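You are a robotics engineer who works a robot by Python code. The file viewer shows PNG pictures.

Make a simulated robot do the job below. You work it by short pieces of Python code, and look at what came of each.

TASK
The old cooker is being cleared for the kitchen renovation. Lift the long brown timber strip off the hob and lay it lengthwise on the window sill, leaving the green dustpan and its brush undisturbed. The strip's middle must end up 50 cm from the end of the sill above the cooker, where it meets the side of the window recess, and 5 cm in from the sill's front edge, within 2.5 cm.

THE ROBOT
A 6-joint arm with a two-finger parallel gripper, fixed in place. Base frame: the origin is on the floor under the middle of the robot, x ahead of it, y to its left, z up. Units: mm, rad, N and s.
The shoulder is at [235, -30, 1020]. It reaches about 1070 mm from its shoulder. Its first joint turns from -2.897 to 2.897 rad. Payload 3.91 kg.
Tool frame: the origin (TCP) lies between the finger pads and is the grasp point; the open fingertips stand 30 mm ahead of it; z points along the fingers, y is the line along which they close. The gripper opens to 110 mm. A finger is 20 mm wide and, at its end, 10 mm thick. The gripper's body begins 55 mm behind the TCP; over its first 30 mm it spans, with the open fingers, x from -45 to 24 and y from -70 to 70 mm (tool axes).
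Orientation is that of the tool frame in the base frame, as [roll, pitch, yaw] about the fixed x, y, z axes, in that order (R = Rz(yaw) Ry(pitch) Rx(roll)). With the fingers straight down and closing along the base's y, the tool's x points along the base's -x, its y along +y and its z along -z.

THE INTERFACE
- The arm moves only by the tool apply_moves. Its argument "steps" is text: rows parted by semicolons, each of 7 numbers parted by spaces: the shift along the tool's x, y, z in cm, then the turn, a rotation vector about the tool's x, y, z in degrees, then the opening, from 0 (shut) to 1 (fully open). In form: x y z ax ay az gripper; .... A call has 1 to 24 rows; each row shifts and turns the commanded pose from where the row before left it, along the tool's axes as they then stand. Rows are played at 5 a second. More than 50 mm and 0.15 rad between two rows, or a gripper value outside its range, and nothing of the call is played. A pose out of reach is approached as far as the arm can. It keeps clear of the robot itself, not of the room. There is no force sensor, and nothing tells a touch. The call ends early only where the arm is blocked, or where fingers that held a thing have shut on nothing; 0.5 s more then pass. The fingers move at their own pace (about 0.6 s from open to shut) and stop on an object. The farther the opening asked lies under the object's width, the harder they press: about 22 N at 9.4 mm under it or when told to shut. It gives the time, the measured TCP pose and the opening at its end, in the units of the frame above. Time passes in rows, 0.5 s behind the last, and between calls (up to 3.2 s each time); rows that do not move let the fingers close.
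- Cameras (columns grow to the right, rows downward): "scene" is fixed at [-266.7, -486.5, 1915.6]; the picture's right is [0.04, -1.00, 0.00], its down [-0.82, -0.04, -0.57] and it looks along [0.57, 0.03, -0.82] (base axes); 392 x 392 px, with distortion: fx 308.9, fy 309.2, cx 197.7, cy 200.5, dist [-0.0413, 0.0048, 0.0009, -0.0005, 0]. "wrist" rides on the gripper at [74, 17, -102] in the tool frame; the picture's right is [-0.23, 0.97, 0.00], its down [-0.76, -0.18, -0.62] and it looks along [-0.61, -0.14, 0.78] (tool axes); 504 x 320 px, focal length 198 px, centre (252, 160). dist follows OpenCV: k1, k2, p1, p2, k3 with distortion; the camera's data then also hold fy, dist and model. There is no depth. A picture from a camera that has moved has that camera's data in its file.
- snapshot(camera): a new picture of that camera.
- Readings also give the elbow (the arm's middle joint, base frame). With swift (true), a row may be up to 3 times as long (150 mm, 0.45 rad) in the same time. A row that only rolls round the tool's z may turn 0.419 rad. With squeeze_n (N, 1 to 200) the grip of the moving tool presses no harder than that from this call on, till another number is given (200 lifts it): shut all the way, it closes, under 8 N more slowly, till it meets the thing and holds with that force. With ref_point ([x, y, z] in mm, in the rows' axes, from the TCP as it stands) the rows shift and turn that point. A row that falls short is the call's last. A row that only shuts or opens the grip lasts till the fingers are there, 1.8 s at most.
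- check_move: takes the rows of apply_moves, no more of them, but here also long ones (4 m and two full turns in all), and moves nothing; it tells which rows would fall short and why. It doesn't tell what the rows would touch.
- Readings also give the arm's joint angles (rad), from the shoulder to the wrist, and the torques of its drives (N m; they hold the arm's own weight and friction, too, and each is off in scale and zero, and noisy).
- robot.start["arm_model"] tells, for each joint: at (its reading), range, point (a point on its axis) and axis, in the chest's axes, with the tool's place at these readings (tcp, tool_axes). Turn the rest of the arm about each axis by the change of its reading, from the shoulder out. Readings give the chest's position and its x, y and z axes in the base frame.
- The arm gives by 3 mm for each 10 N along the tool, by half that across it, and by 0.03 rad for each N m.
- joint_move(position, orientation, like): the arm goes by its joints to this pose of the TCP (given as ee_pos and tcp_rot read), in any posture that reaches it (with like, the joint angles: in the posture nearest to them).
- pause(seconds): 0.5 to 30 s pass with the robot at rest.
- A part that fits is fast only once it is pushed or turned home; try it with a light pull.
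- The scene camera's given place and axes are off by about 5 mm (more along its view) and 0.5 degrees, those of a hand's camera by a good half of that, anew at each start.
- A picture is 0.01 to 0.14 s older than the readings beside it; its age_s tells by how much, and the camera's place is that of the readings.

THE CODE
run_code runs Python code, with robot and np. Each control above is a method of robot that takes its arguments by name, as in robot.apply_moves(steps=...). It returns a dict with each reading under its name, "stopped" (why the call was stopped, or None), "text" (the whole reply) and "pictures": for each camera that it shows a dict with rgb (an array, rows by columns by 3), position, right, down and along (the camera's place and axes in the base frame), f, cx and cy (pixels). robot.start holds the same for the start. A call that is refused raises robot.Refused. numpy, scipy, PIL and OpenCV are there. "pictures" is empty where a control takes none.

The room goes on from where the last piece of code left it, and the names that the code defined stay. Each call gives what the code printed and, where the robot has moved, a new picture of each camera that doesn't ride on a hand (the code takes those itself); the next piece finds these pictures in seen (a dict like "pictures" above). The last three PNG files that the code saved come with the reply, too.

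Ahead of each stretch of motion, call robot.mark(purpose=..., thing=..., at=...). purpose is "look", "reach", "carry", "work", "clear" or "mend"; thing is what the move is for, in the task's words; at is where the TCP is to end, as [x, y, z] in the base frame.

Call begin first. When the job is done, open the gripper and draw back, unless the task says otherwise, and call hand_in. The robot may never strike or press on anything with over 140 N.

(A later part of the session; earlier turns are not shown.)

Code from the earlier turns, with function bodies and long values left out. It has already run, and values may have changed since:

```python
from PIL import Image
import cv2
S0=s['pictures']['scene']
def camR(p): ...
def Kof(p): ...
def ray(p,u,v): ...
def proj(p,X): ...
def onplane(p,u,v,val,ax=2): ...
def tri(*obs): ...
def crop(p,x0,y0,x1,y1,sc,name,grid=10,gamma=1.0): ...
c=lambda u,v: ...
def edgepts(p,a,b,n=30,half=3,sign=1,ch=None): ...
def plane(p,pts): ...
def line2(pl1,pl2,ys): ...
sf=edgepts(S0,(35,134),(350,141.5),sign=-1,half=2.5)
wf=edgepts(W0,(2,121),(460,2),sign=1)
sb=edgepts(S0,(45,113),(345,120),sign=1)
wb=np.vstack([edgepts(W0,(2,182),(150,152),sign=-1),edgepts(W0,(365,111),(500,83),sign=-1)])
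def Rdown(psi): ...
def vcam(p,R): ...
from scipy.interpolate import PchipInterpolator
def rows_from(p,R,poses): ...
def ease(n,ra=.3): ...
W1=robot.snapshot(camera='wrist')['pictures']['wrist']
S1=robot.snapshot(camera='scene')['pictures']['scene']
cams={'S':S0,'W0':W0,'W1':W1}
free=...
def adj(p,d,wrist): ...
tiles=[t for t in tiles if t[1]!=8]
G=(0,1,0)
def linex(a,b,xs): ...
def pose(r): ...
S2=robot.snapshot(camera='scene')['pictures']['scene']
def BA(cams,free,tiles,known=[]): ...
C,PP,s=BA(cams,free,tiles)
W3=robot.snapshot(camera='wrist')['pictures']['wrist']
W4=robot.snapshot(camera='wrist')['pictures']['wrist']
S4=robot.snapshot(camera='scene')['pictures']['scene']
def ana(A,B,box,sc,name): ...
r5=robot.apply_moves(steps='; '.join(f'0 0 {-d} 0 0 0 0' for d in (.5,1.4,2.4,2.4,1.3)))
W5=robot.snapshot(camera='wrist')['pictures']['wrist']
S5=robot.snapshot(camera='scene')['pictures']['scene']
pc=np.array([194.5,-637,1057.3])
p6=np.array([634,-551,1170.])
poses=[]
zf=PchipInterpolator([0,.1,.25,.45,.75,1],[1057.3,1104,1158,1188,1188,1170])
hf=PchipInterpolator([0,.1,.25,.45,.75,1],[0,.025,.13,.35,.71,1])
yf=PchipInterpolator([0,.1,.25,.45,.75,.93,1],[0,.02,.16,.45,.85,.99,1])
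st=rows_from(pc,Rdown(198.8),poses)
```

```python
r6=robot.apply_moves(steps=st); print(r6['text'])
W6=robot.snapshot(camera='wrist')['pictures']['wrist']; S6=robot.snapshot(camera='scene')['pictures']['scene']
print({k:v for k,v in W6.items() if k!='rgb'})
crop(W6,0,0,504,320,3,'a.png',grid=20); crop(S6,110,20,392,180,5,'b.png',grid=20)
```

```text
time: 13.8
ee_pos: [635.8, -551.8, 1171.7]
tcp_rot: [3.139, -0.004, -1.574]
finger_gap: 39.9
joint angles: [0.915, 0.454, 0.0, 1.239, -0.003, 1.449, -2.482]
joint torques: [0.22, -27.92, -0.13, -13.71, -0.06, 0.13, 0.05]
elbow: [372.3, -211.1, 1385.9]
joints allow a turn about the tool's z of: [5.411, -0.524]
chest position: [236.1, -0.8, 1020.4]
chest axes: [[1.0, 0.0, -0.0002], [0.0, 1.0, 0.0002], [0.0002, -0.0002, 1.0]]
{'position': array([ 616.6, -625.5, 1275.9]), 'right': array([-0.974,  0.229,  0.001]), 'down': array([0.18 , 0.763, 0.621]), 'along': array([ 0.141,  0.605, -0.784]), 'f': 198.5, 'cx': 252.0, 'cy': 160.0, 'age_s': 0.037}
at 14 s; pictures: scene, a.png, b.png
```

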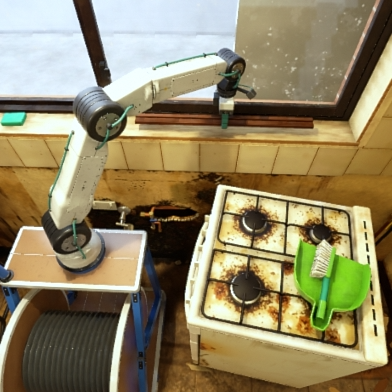

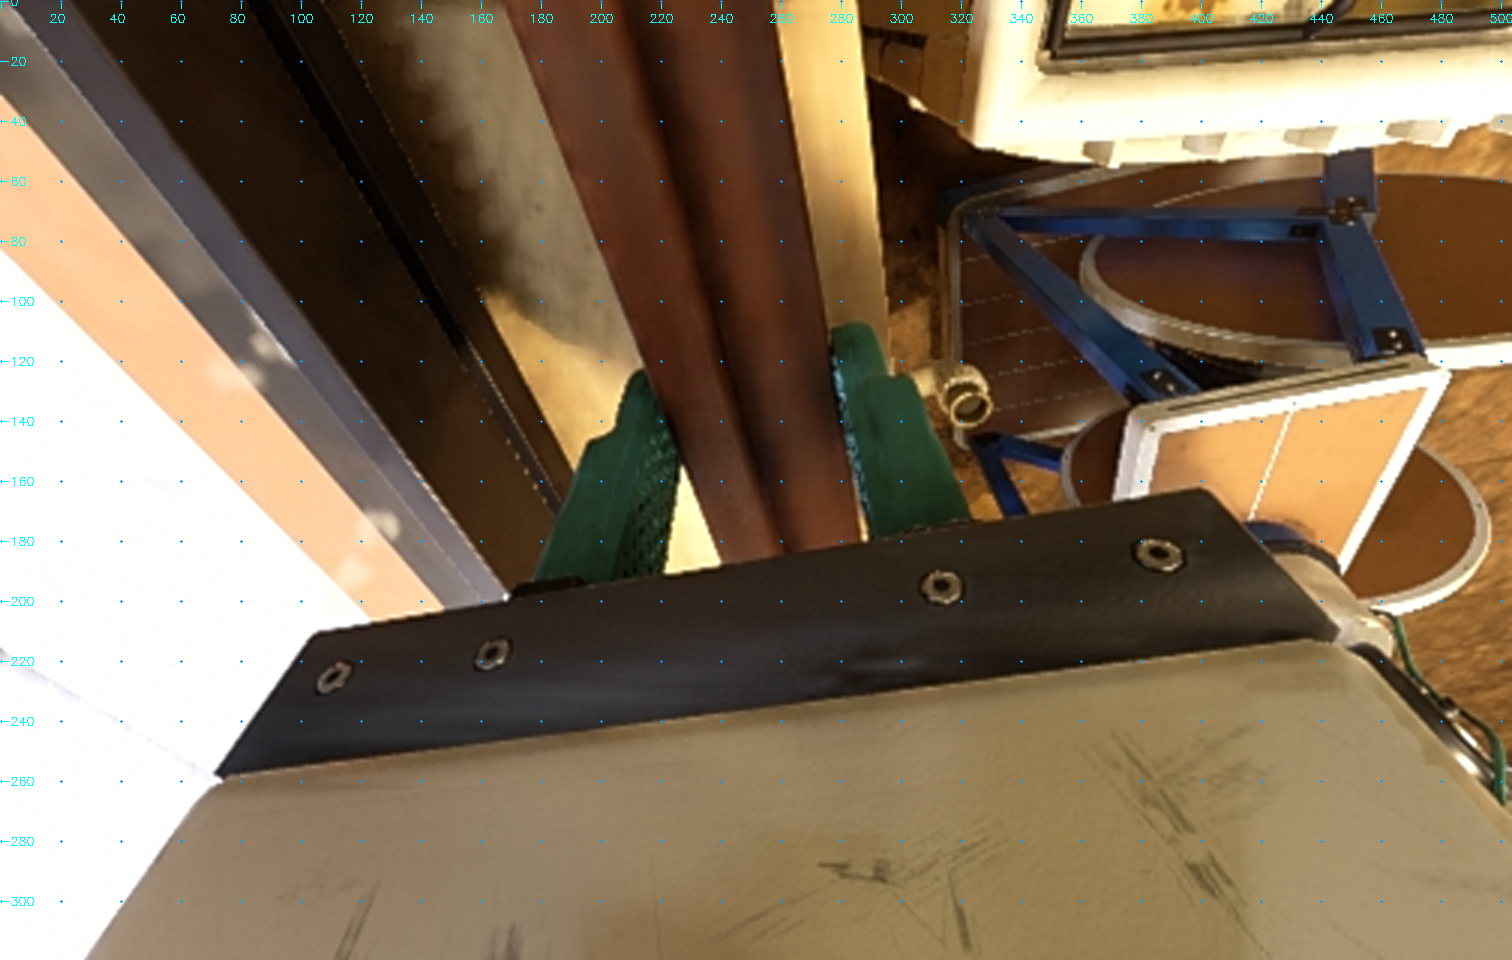

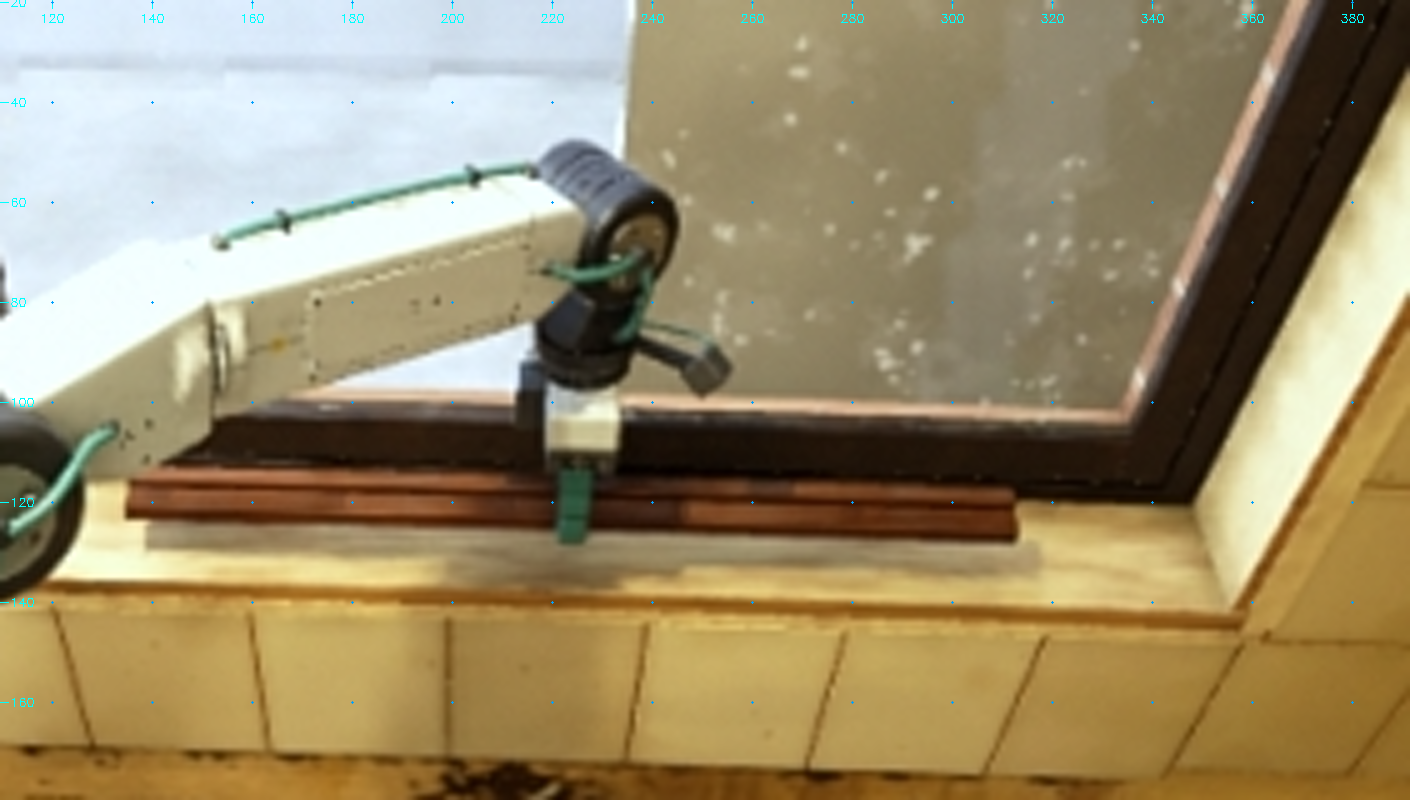

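```python
C['W6']=adj(W6,s.x[6:12],1)
f6=edgepts(W6,(287,10),(295,105),sign=1); b6=edgepts(W6,(163,104),(188,148),sign=-1)
f1=edgepts(W1,(494,258.8),(503,258),sign=1,n=8)
pf={'S':plane(C['S'],sf),'W0':plane(C['W0'],wf),'W6':plane(C['W6'],f6)}; pbk={'S':plane(C['S'],sb),'W0':plane(C['W0'],wb),'W6':plane(C['W6'],b6)}
for nm,D in (('front',pf),('back',pbk)):
    for k,(n,d) in D.items(): print(nm,k,[float(round((d+n[1]*520-n[2]*z)/n[0],1)) for z in (1080,1085,1090,1095,1100)])
print([onplane(C['W6'],*q,1092).round(1) for q in f6[::7]])
print([onplane(C['W1'],*q,594,0).round(1) for q in f1[::3]])
print('finger tip',onplane(C['S'],224,128.3,635-30,0),'strip lower edge',onplane(C['S'],134.7,123.3,615,0),onplane(C['S'],313.3,128,615,0))
crop(S6,205,105,245,140,25,'a.png',grid=5,gamma=.7); crop(S6,125,105,165,140,25,'b.png',grid=5,gamma=.8); crop(S6,300,105,370,150,18,'c.png',grid=5)
```

```text
front S [608.2, 603.0, 597.7, 592.5, 587.3]
front W0 [596.6, 595.6, 594.7, 593.8, 592.9]
front W6 [589.8, 590.5, 591.1, 591.8, 592.5]
back S [729.0, 723.0, 717.1, 711.1, 705.1]
back W0 [723.4, 720.6, 717.8, 714.9, 712.1]
back W6 [723.0, 720.3, 717.5, 714.8, 712.0]
[array([ 591.3, -617.5, 1092. ]), array([ 591.3, -602.6, 1092. ]), array([ 591.5, -586. , 1092. ]), array([ 591.5, -567. , 1092. ]), array([ 591.2, -545.3, 1092. ])]
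[array([ 594. , -169.4, 1096.9]), array([ 594. , -162.7, 1097.2]), array([ 594. , -155.2, 1096.4])]
finger tip [ 605.    -552.626 1131.146] strip lower edge [ 615.    -222.226 1134.846] [ 615.    -879.63  1137.742]
at 14 s; pictures: a.png, b.png, c.png
```

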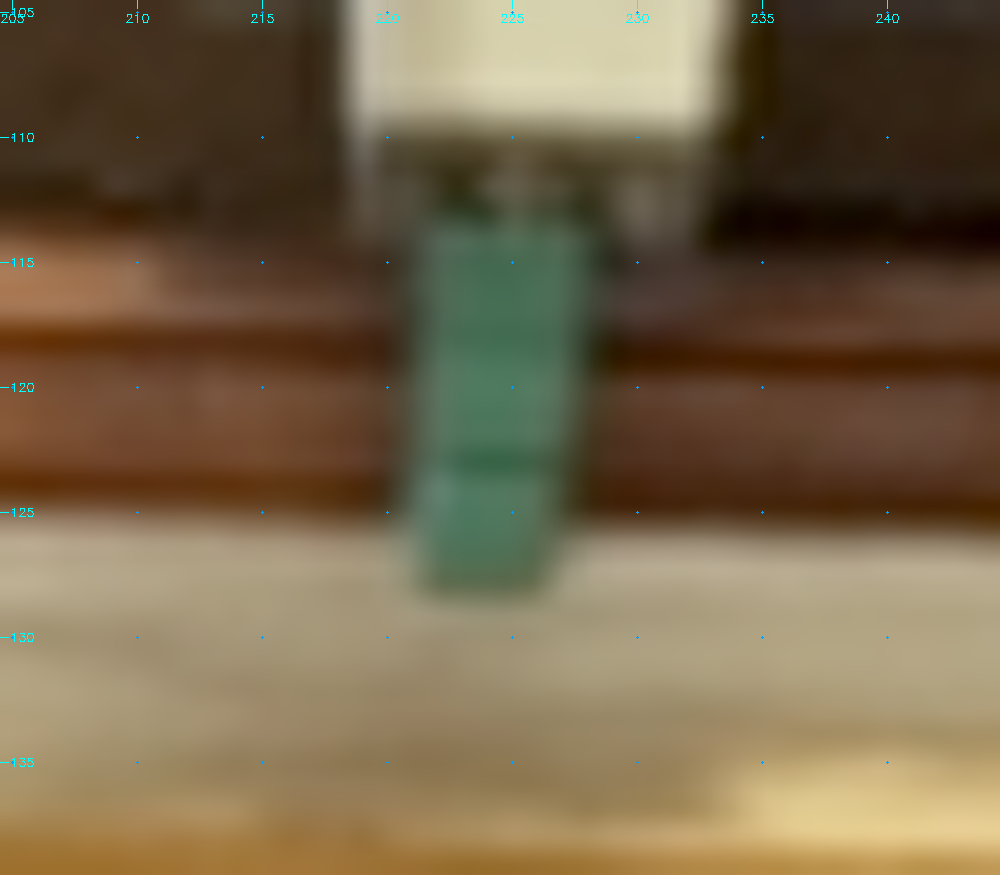

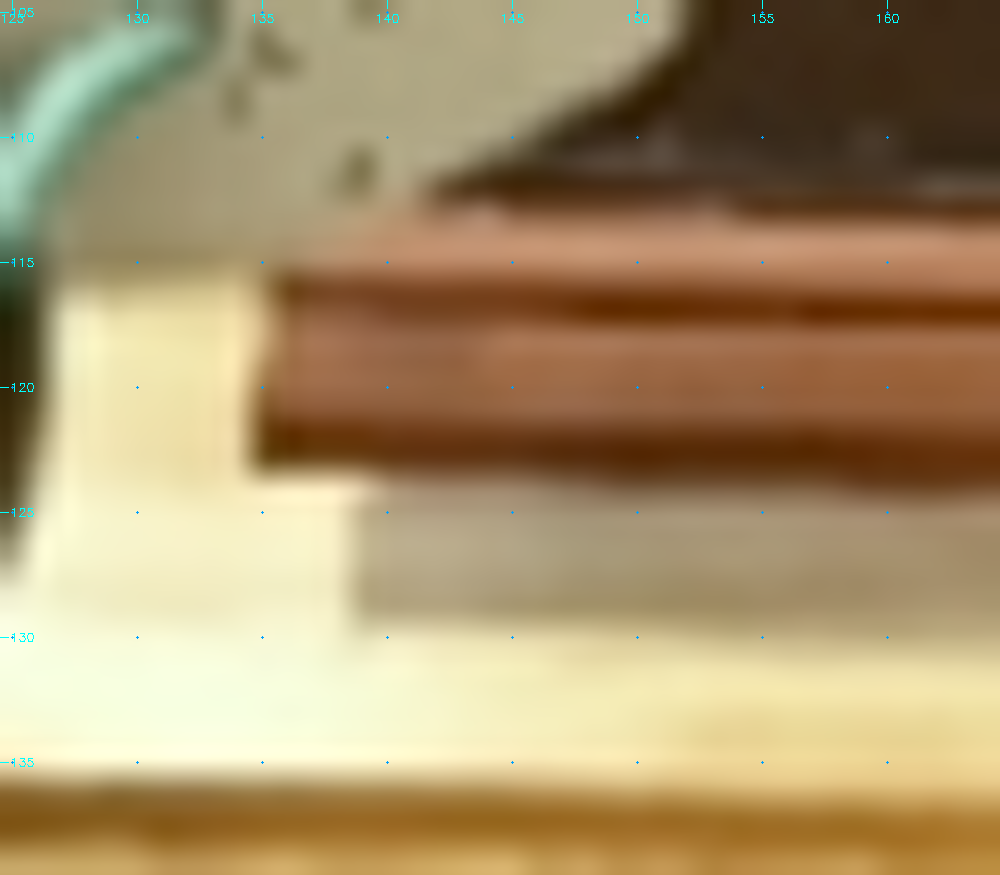

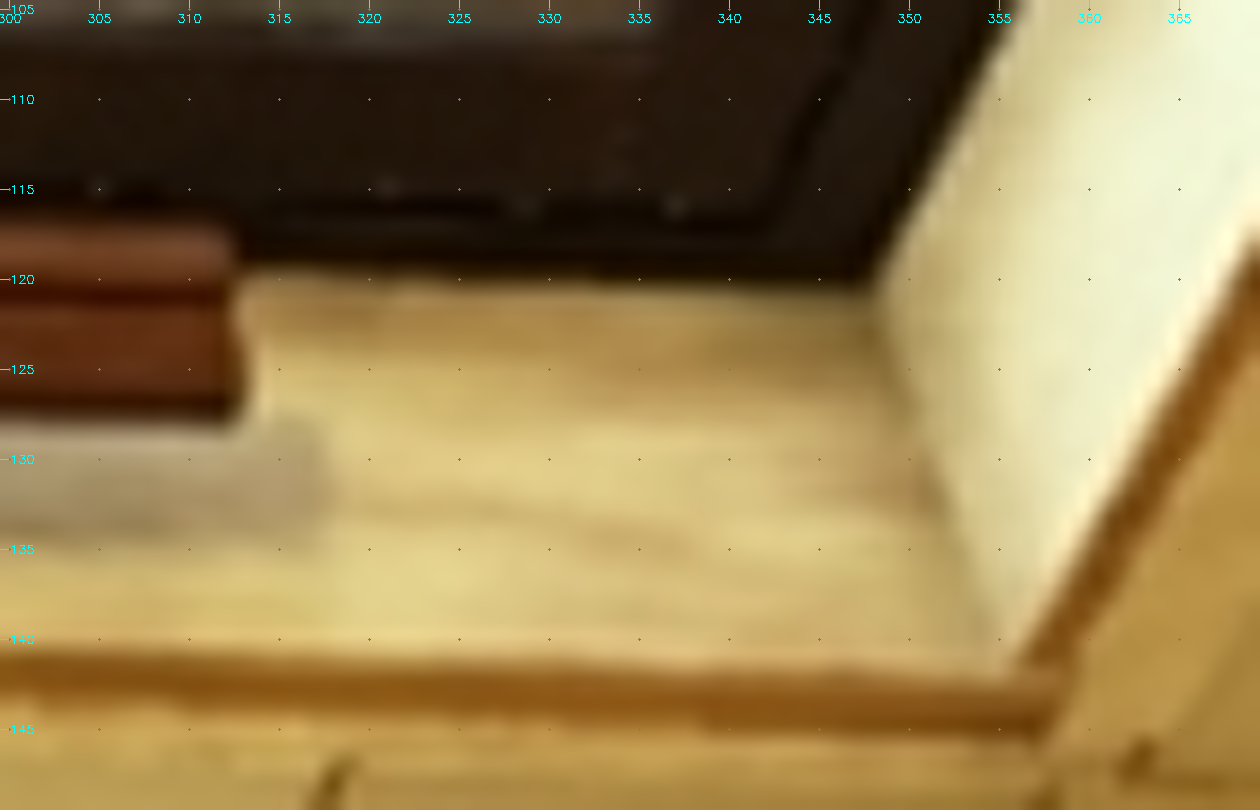

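```python
crop(S0,90,70,145,105,20,'a.png',grid=5); crop(S1,215,195,270,230,20,'b.png',grid=5); crop(S2,225,235,270,265,20,'c.png',grid=5)
for nm,p_,psi,g in (('0',[610,-191.2,1305.7],180,110),('1',[229,-596.3,1179],186,89),('2',[189.8,-639,1036],198.5,75),('6',[635,-551.5,1171.3],270,40)):
    Q=[np.array(p_)+Rdown(psi)@np.array(v) for v in ([(10,-g/2-5,30),(10,g/2+5,30)] if nm!='6' else [(0,g/2+10,30)])]
    print(nm,proj(C['S'],Q).round(1).tolist(),proj(S0,Q).round(1).tolist())
```

```text
0 [[135.7, 93.8], [99.9, 93.1]] [[139.0, 94.5], [103.6, 93.8]]
1 [[257.9, 214.8], [224.1, 216.6]] [[259.7, 214.5], [226.1, 216.2]]
2 [[262.6, 246.7], [237.9, 253.5]] [[264.1, 246.2], [239.6, 252.8]]
6 [[223.9, 126.2]] [[226.0, 126.8]]
at 14 s; pictures: a.png, b.png, c.png
```

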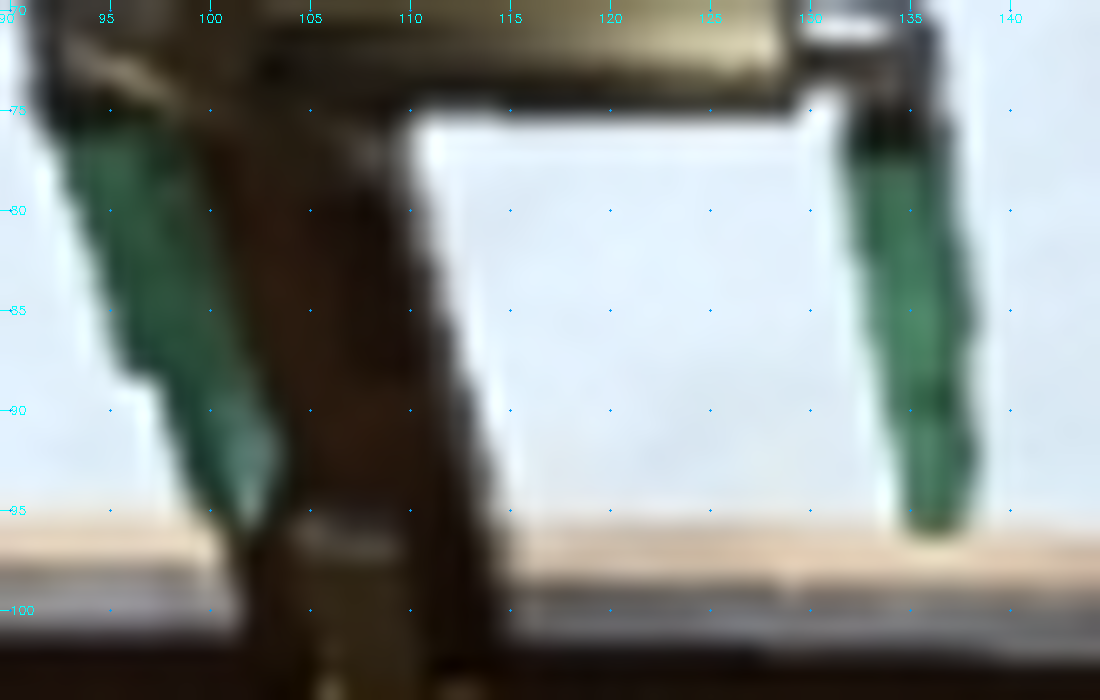

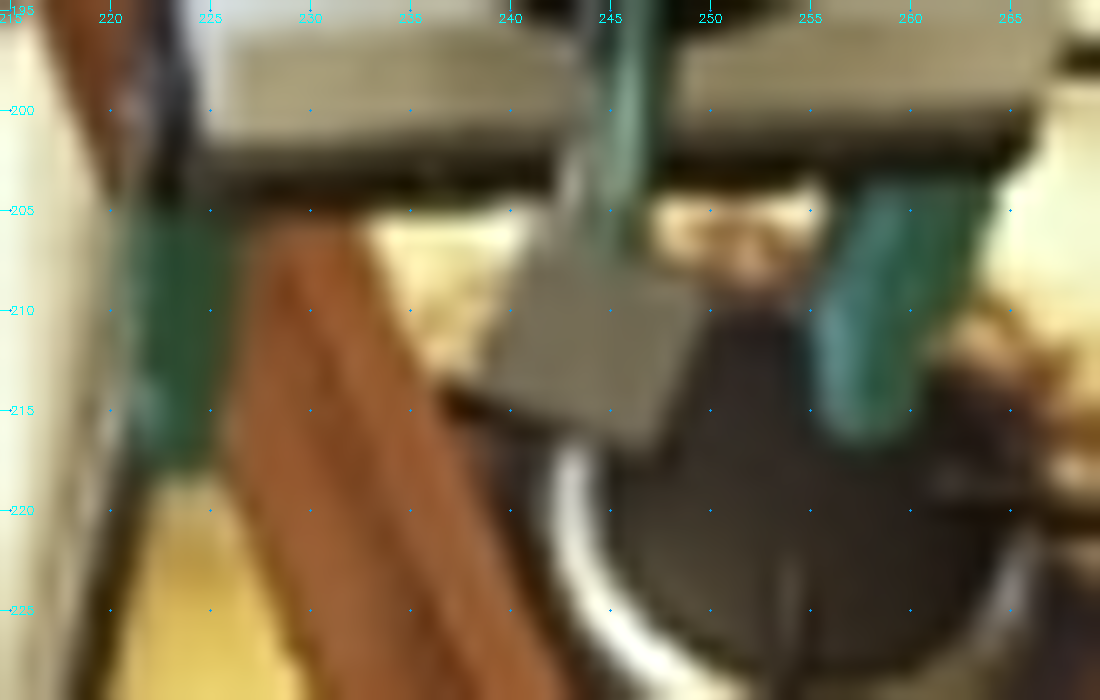

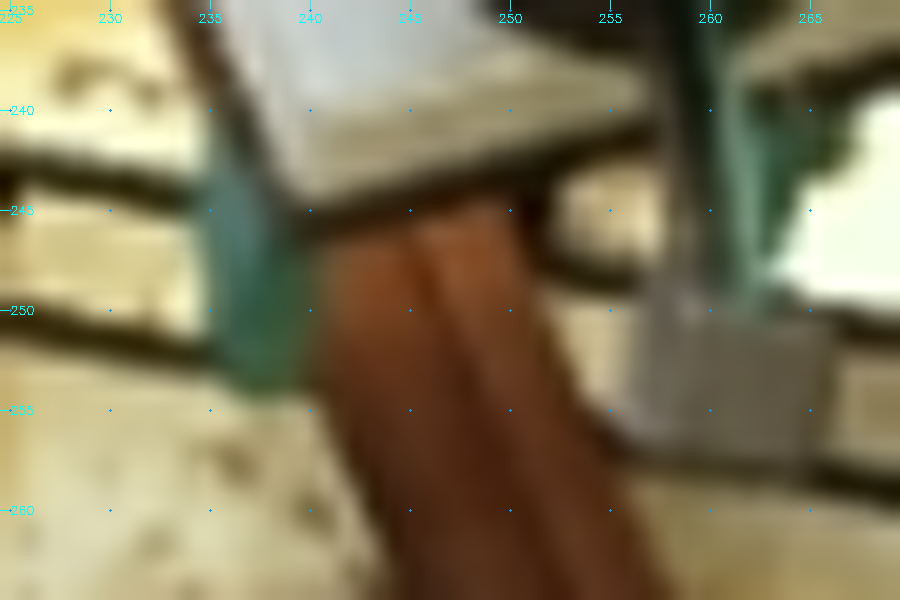

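```python
TP={'0':([610,-191.2,1305.7],180,110),'1':([229,-596.3,1179],186,88.5),'2':([189.8,-639,1036],198.5,74.5),'6':([635,-551.5,1171.3],270,40)}
def tp(k,v): return np.array(TP[k][0])+Rdown(TP[k][1])@np.array(v,float)
known=[('S',tp('0',(10,-60,30)),(136.2,96.2)),('S',tp('0',(10,60,30)),(101,95.8)),('S',tp('1',(10,-49.3,30)),(258,216.5)),('S',tp('1',(10,49.3,30)),(223.4,218.1)),('S',tp('2',(10,42.3,30)),(237.8,254.4)),('S',tp('6',(0,30,30)),(224,128.3)),
('W0',tp('0',(10,-55,30)),(178.7,130.3)),('W0',tp('0',(-10,-55,30)),(189.2,149.3)),('W0',tp('0',(10,55,30)),(326.3,98.7)),
('W2',tp('2',(10,-37.3,30)),(200,125.5)),('W2',tp('2',(-10,-37.3,30)),(208.7,145)),('W2',tp('2',(10,37.3,30)),(300,104.2)),
('W1',tp('1',(10,-44.3,30)),(190.2,127.7)),('W1',tp('1',(-10,-44.3,30)),(199.6,147))]
Cold=C
C,PP,s=BA(cams,free,tiles,known*2)
print([(k,(proj(C[k],P)[0]-uv).round(1).tolist()) for k,P,uv in known])
print({k:PP[k].round(1).tolist() for k in ('tip','rod1','rod2','bend','T1','T2','gc','a','b')})
C['W6']=adj(W6,s.x[6:12],1)
pf={'S':plane(C['S'],sf),'W0':plane(C['W0'],wf),'W6':plane(C['W6'],f6)}; pbk={'S':plane(C['S'],sb),'W0':plane(C['W0'],wb),'W6':plane(C['W6'],b6)}
for nm,D in (('front',pf),('back',pbk)):
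    for k,(n,d) in D.items(): print(nm,k,[float(round((d+n[1]*520-n[2]*z)/n[0],1)) for z in (1090,1095,1100,1105)])
print([onplane(C['W1'],*q,594,0).round(1) for q in f1[::3]])
print('finger tip',onplane(C['S'],224,128.3,605,0),'strip lower edge',onplane(C['S'],134.5,123.5,615,0),onplane(C['S'],313,128,615,0))
for z in (1095,1100): print(z,onplane(C['S'],355.7,141.6,z),onplane(C['S'],348,120.5,z))
```

```text
cam [ 5.585 -4.205  9.473  0.002  0.002  0.003  1.024  1.914  0.257  0.003
 -0.    -0.004] 
tile [ 600.445   -4.577  152.562 1064.006  902.019   -0.004] 
shots [-0.145  0.227 -1.144  0.    -0.    -0.002  0.788 -0.259  0.262  0.001
 -0.     0.001 -0.146  0.698  0.751  0.     0.    -0.001] rms 0.6434315415906009 max 3.858970743387052
[('S', [-0.3, -0.7]), ('S', [-0.8, -1.0]), ('S', [-0.2, -0.1]), ('S', [0.7, 0.2]), ('S', [0.1, 0.7]), ('S', [-0.1, -0.5]), ('W0', [0.1, -0.9]), ('W0', [0.3, 0.7]), ('W0', [-0.8, -0.2]), ('W2', [-0.2, -0.1]), ('W2', [0.6, 1.6]), ('W2', [-0.3, -0.4]), ('W1', [-0.2, -0.7]), ('W1', [0.4, 1.1])]
{'tip': [326.1, -673.5, 944.2], 'rod1': [332.3, -924.1, 944.1], 'rod2': [308.1, -891.8, 947.7], 'bend': [327.1, -804.4, 942.8], 'T1': [183.7, -766.7, 932.0], 'T2': [214.1, -772.0, 929.9], 'gc': [226.5, -531.1, 923.4], 'a': [175.1, -713.4, 913.9], 'b': [224.2, -682.2, 912.3]}
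front S [606.4, 601.2, 595.9, 590.6]
front W0 [599.0, 598.1, 597.1, 596.2]
front W6 [591.6, 592.2, 592.9, 593.5]
back S [727.0, 721.0, 715.0, 709.0]
back W0 [722.3, 719.4, 716.6, 713.7]
back W6 [718.7, 716.0, 713.2, 710.5]
[array([ 594. , -172.1, 1101.7]), array([ 594. , -165.5, 1102. ]), array([ 594. , -158.1, 1101.2])]
finger tip [ 605.    -551.844 1139.129] strip lower edge [ 615.    -221.736 1141.549] [ 615.    -876.253 1145.893]
1095 [  606.371 -1051.945  1095.   ] [  725.264 -1051.704  1095.   ]
1100 [  601.072 -1048.509  1100.   ] [  719.236 -1048.269  1100.   ]
at 14 s; pictures: none, as the robot has not moved
```

```python
robot.mark(purpose='carry',thing='long brown timber strip',at=[645,-550,1131])
pc=np.array([635,-551.5,1171.3]); p7=np.array([645,-550.5,1131.3]); poses=[]
for s_,h in ((.2,.35),(.55,.8),(.8,1),(.93,1),(1,1)):
    p=pc+h*(p7-pc); p[2]=pc[2]+s_*(p7[2]-pc[2]); poses.append((p,Rdown(270),0))
r7=robot.apply_moves(steps=rows_from(pc,Rdown(270),poses)); print(r7['text'])
W7=robot.snapshot(camera='wrist')['pictures']['wrist']; S7=robot.snapshot(camera='scene')['pictures']['scene']
print({k:v for k,v in W7.items() if k!='rgb'})
crop(W7,100,0,380,200,5,'a.png',gamma=.7,grid=20); crop(S7,120,90,380,160,6,'b.png',grid=20); crop(S7,300,105,370,150,18,'c.png',grid=5)
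```

```text
time: 14.9
ee_pos: [644.4, -550.6, 1135.7]
tcp_rot: [3.141, -0.004, -1.573]
finger_gap: 39.9
joint angles: [0.902, 0.471, 0.0, 1.295, -0.002, 1.372, -2.471]
joint torques: [1.2, -22.68, 0.11, -8.79, -0.05, -0.14, -0.09]
elbow: [377.8, -211.0, 1382.5]
joints allow a turn about the tool's z of: [5.411, -0.524]
chest position: [235.9, -0.6, 1020.4]
chest axes: [[1.0, 0.0001, 0.0], [-0.0001, 1.0, 0.0], [0.0, 0.0, 1.0]]
{'position': array([ 626.9, -623.5, 1238.3]), 'right': array([-0.974,  0.229,  0.   ]), 'down': array([0.179, 0.763, 0.621]), 'along': array([ 0.142,  0.605, -0.784]), 'f': 198.5, 'cx': 252.0, 'cy': 160.0, 'age_s': 0.015}
at 15 s; pictures: scene, a.png, b.png, c.png
```

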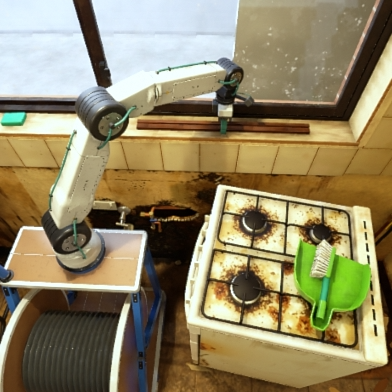

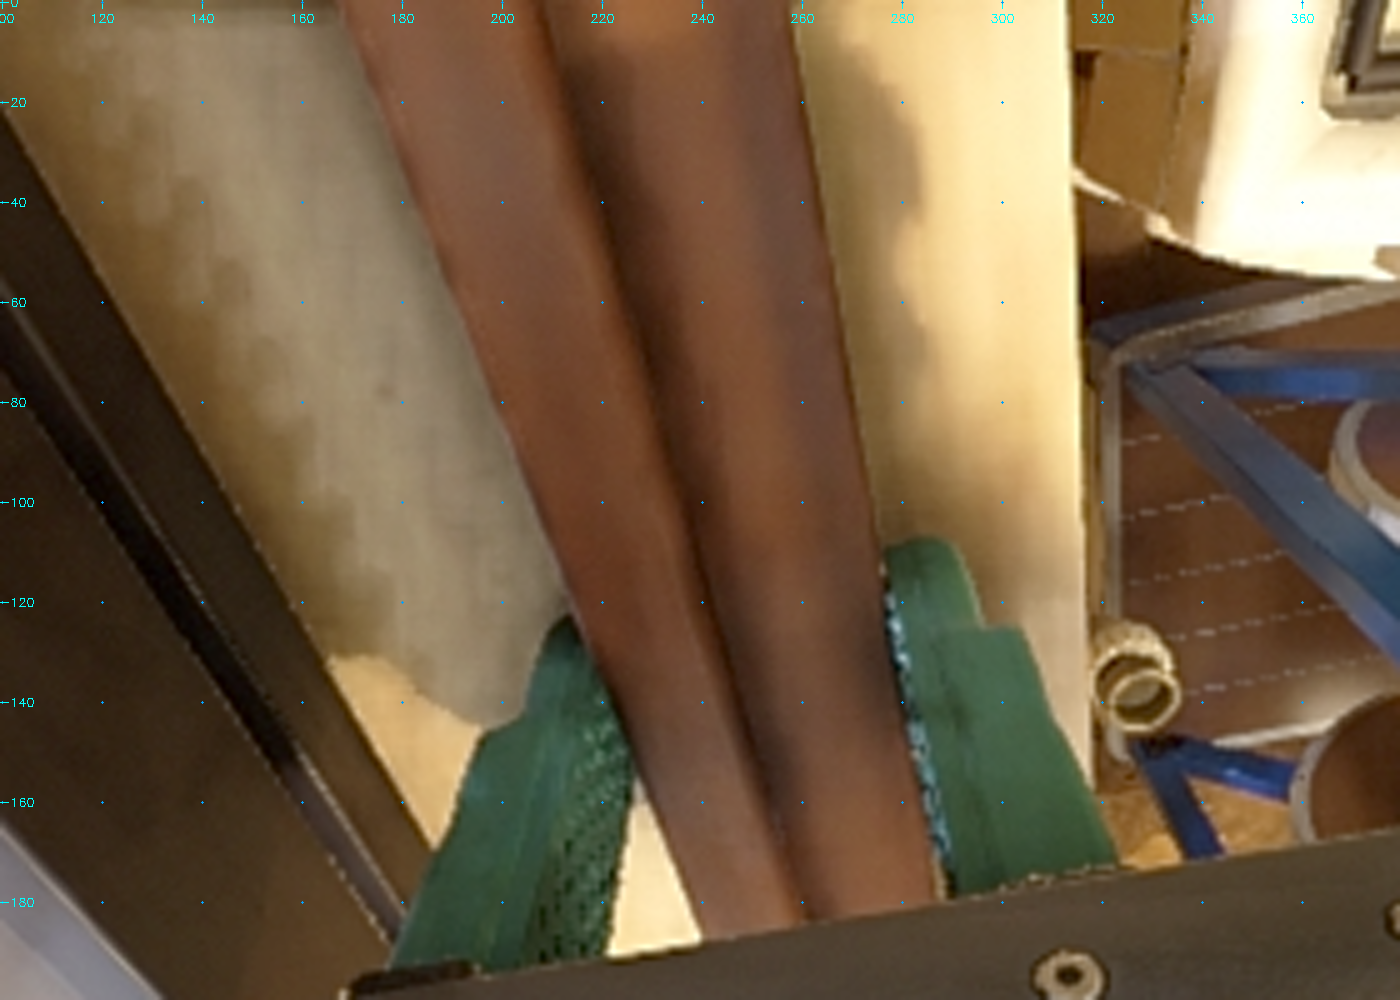

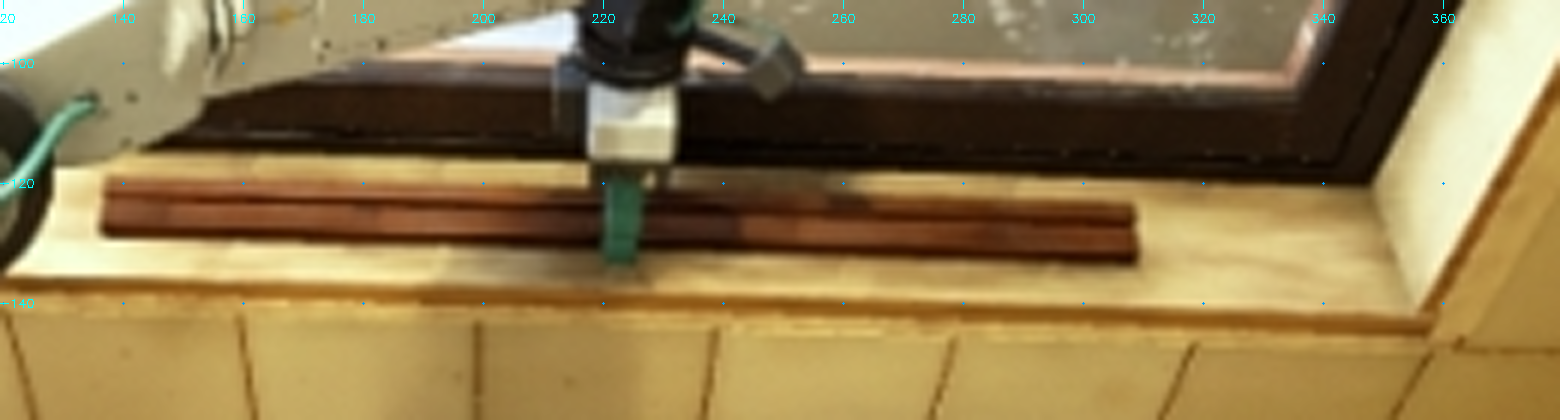

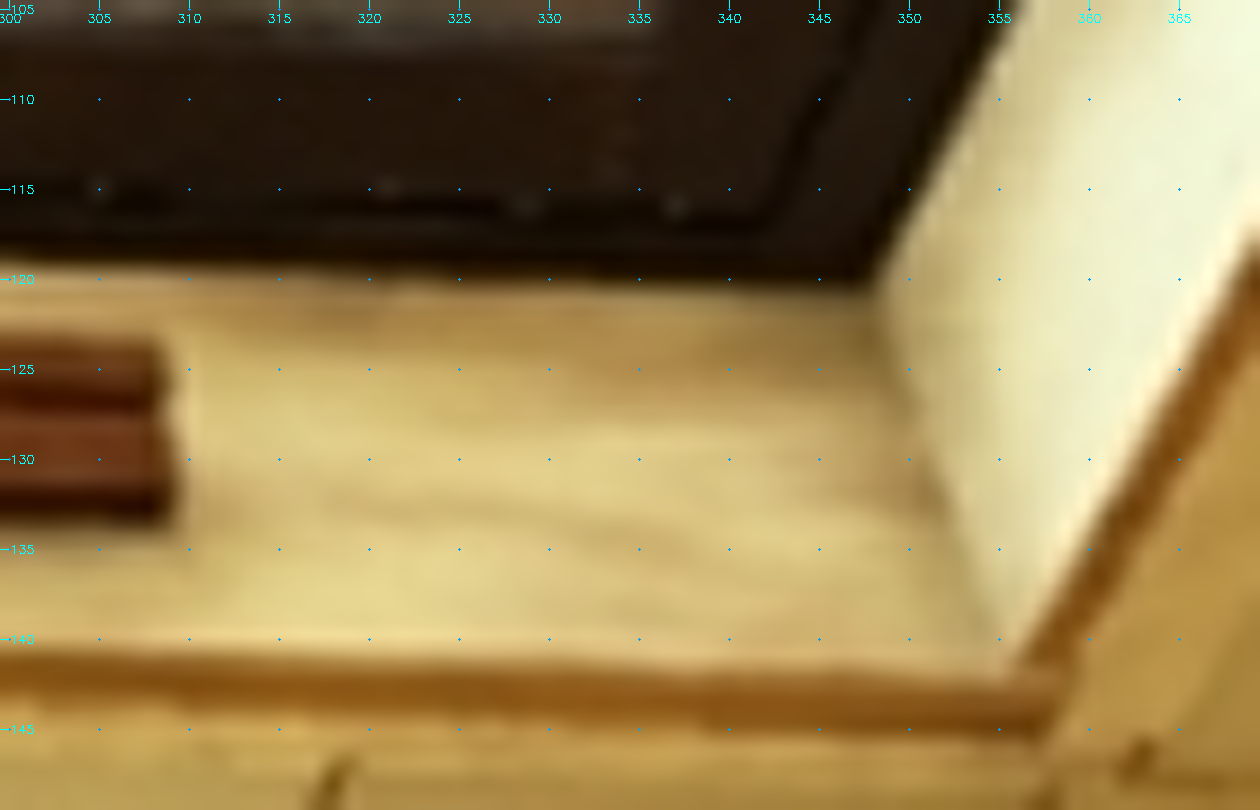

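```python
C['W7']=adj(W7,s.x[6:12],1)
f7=edgepts(W7,(313,5),(317,115),sign=1); l7=edgepts(W7,(259,5),(274,100),sign=-1,ch=G)
print('front',np.median([onplane(C['W7'],*q,1105)[0] for q in f7]),'strip near side',np.median([onplane(C['W7'],*q,1110)[0] for q in l7]))
a=onplane(C['S'],136.3,129,1106); b=onplane(C['S'],309.2,133.7,1106); e=(onplane(C['S'],355.7,141.6,1105)+onplane(C['S'],348,120.5,1105))/2
print(a,b,e,'len',a[1]-b[1],'mid from end',(a[1]+b[1])/2-e[1],'front',np.median([onplane(C['S'],*q,1105)[0] for q in sf]))
```

```text
front 594.7528457686573 strip near side 623.3764694821112
[ 624.714 -221.153 1106.   ] [ 627.94  -876.138 1106.   ] [  654.491 -1044.954  1105.   ] len 654.9849923667236 mid from end 496.3076862525244 front 590.3054429674544
at 15 s; pictures: none, as the robot has not moved
```

```python
robot.mark(purpose='clear',thing='long brown timber strip',at=[545,-550,1275])
r8=robot.apply_moves(steps='0 0 -0.25 0 0 0 0.42; 0 0 0 0 0 0 0.62; 0 0 -1.2 0 0 0 0.62; 0 0 -2.8 0 0 0 0.65; 0 1.2 -3.5 0 0 0 0.75; 0 2.8 -3.0 0 0 0 0.88; 0 3.2 -2.0 0 0 0 1; 0 2.0 -1.2 0 0 0 1; 0 0.8 -0.4 0 0 0 1'); print(r8['text'])
W8=robot.snapshot(camera='wrist')['pictures']['wrist']; S8=robot.snapshot(camera='scene')['pictures']['scene']
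crop(W8,0,0,504,320,3,'a.png',grid=20); crop(S8,120,90,380,160,6,'b.png',grid=10); ana(S0,S8,(185,170,392,370),5,'c.png')
```

```text
time: 17.3
ee_pos: [542.3, -549.9, 1275.9]
tcp_rot: [-3.139, -0.004, -1.574]
finger_gap: 109.3
joint angles: [1.037, 0.325, 0.0, 1.189, 0.0, 1.625, -2.604]
joint torques: [-0.56, -22.95, -0.18, -12.3, -0.14, 0.09, 0.06]
elbow: [327.7, -183.2, 1411.7]
joints allow a turn about the tool's z of: [5.585, -0.349]
chest position: [236.0, -0.7, 1020.4]
chest axes: [[1.0, 0.0001, -0.0001], [-0.0001, 1.0, 0.0001], [0.0001, -0.0001, 1.0]]
at 17 s; pictures: scene, a.png, b.png, c.png
```

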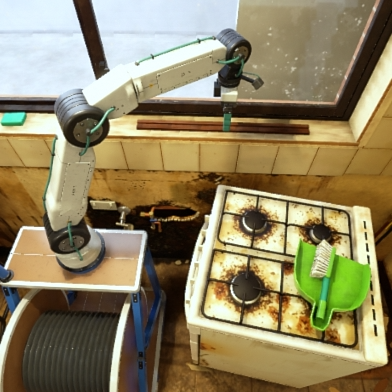

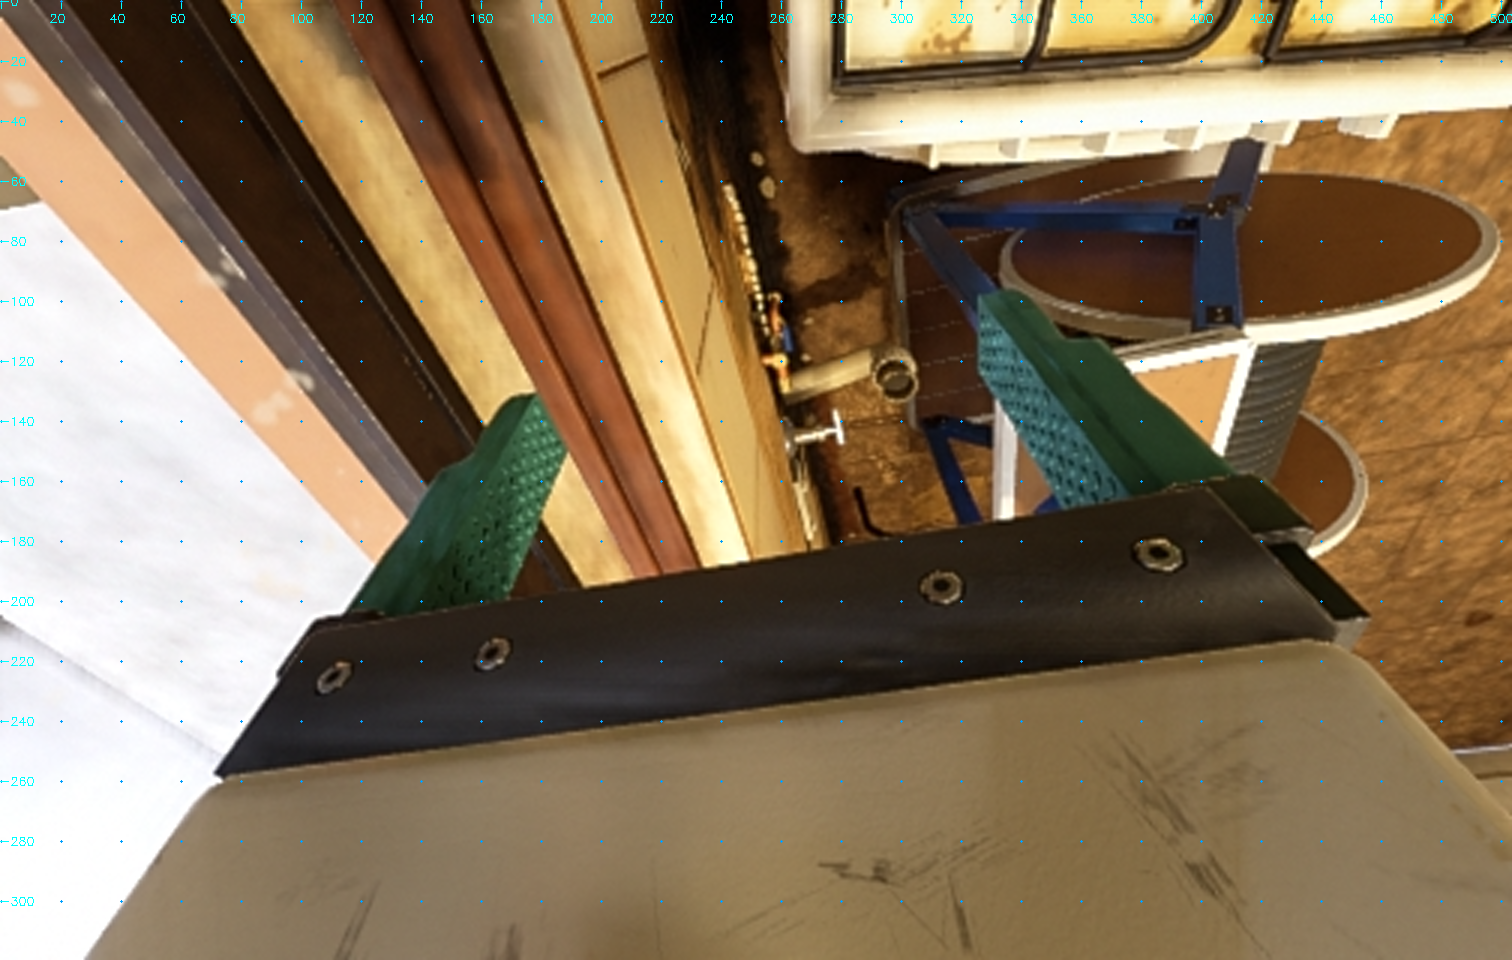

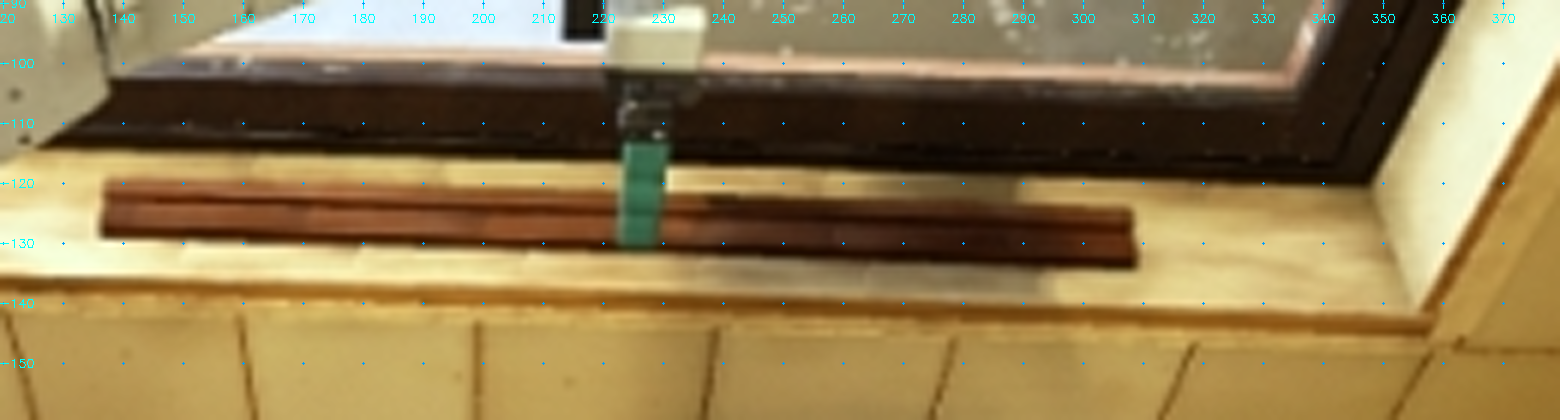

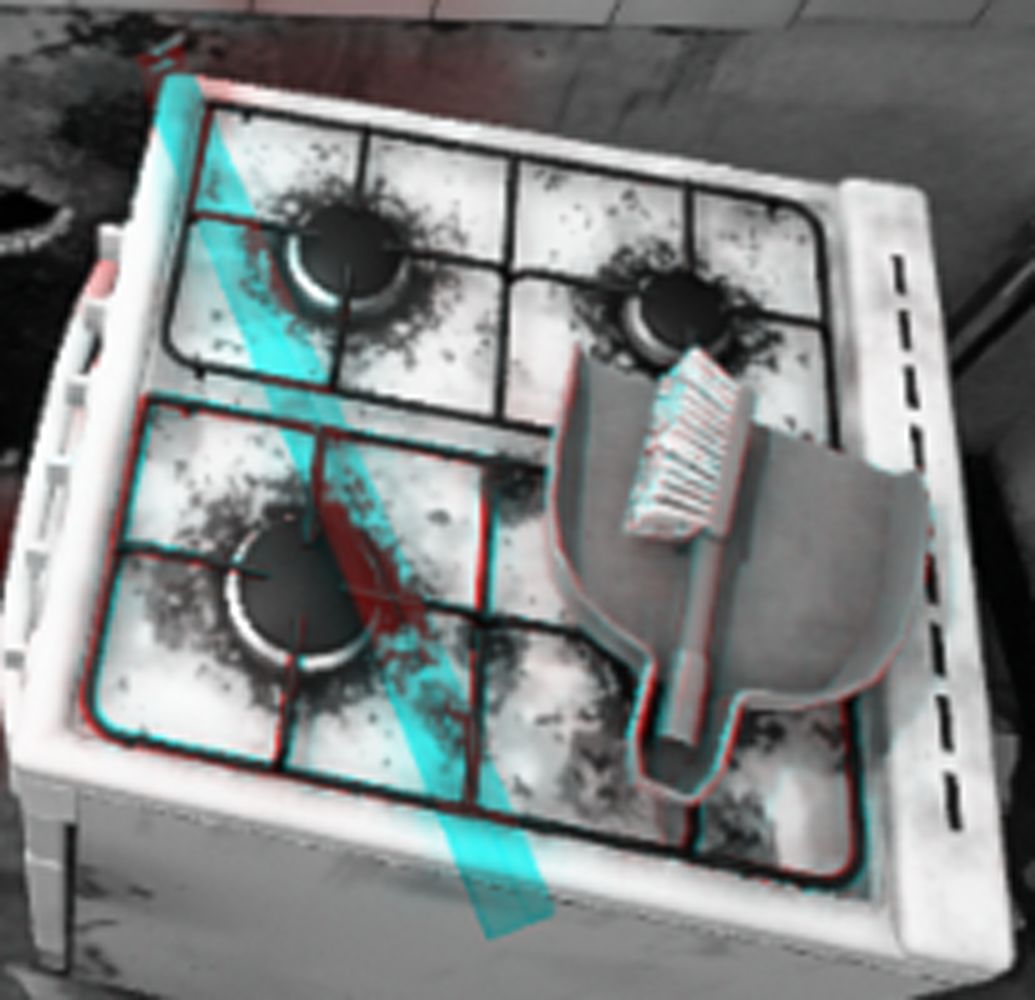

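```python
C['W8']=adj(W8,s.x[6:12],1)
f8=edgepts(W8,(190,2),(247,180),sign=1,ch=(0,0,1)); l8=edgepts(W8,(160,5),(231,185),sign=-1,ch=G)
fx=np.median([onplane(C['W8'],*q,1104)[0] for q in f8]); lx=np.median([onplane(C['W8'],*q,1104)[0] for q in l8]); print('in from front edge',lx+20-fx)
a=onplane(C['S'],136.2,129.2,1104); b=onplane(C['S'],309,134.2,1104); e=(onplane(C['S'],355.7,141.6,1104)+onplane(C['S'],348,120.5,1104))/2
print('from end',(a[1]+b[1])/2-e[1],'skew',np.degrees(np.arctan2(a[0]-b[0],a[1]-b[1])))
def cen(p):
    x=p['rgb'][230:340,288:378].astype(float); m=np.clip((x[...,1]-x[...,0]-15)/30,0,1); v,u=np.indices(m.shape); return onplane(C['S'],288+(u*m).sum()/m.sum(),230+(v*m).sum()/m.sum(),960)
print('dustpan shift',cen(S8)-cen(S0))
```

```text
in from front edge 51.15150820247368
from end 497.5724516379437 skew -0.13690385462439145
dustpan shift [0.577 2.133 0.   ]
at 17 s; pictures: none, as the robot has not moved
```

Request:
hand_in()

```text
Handed in.
```

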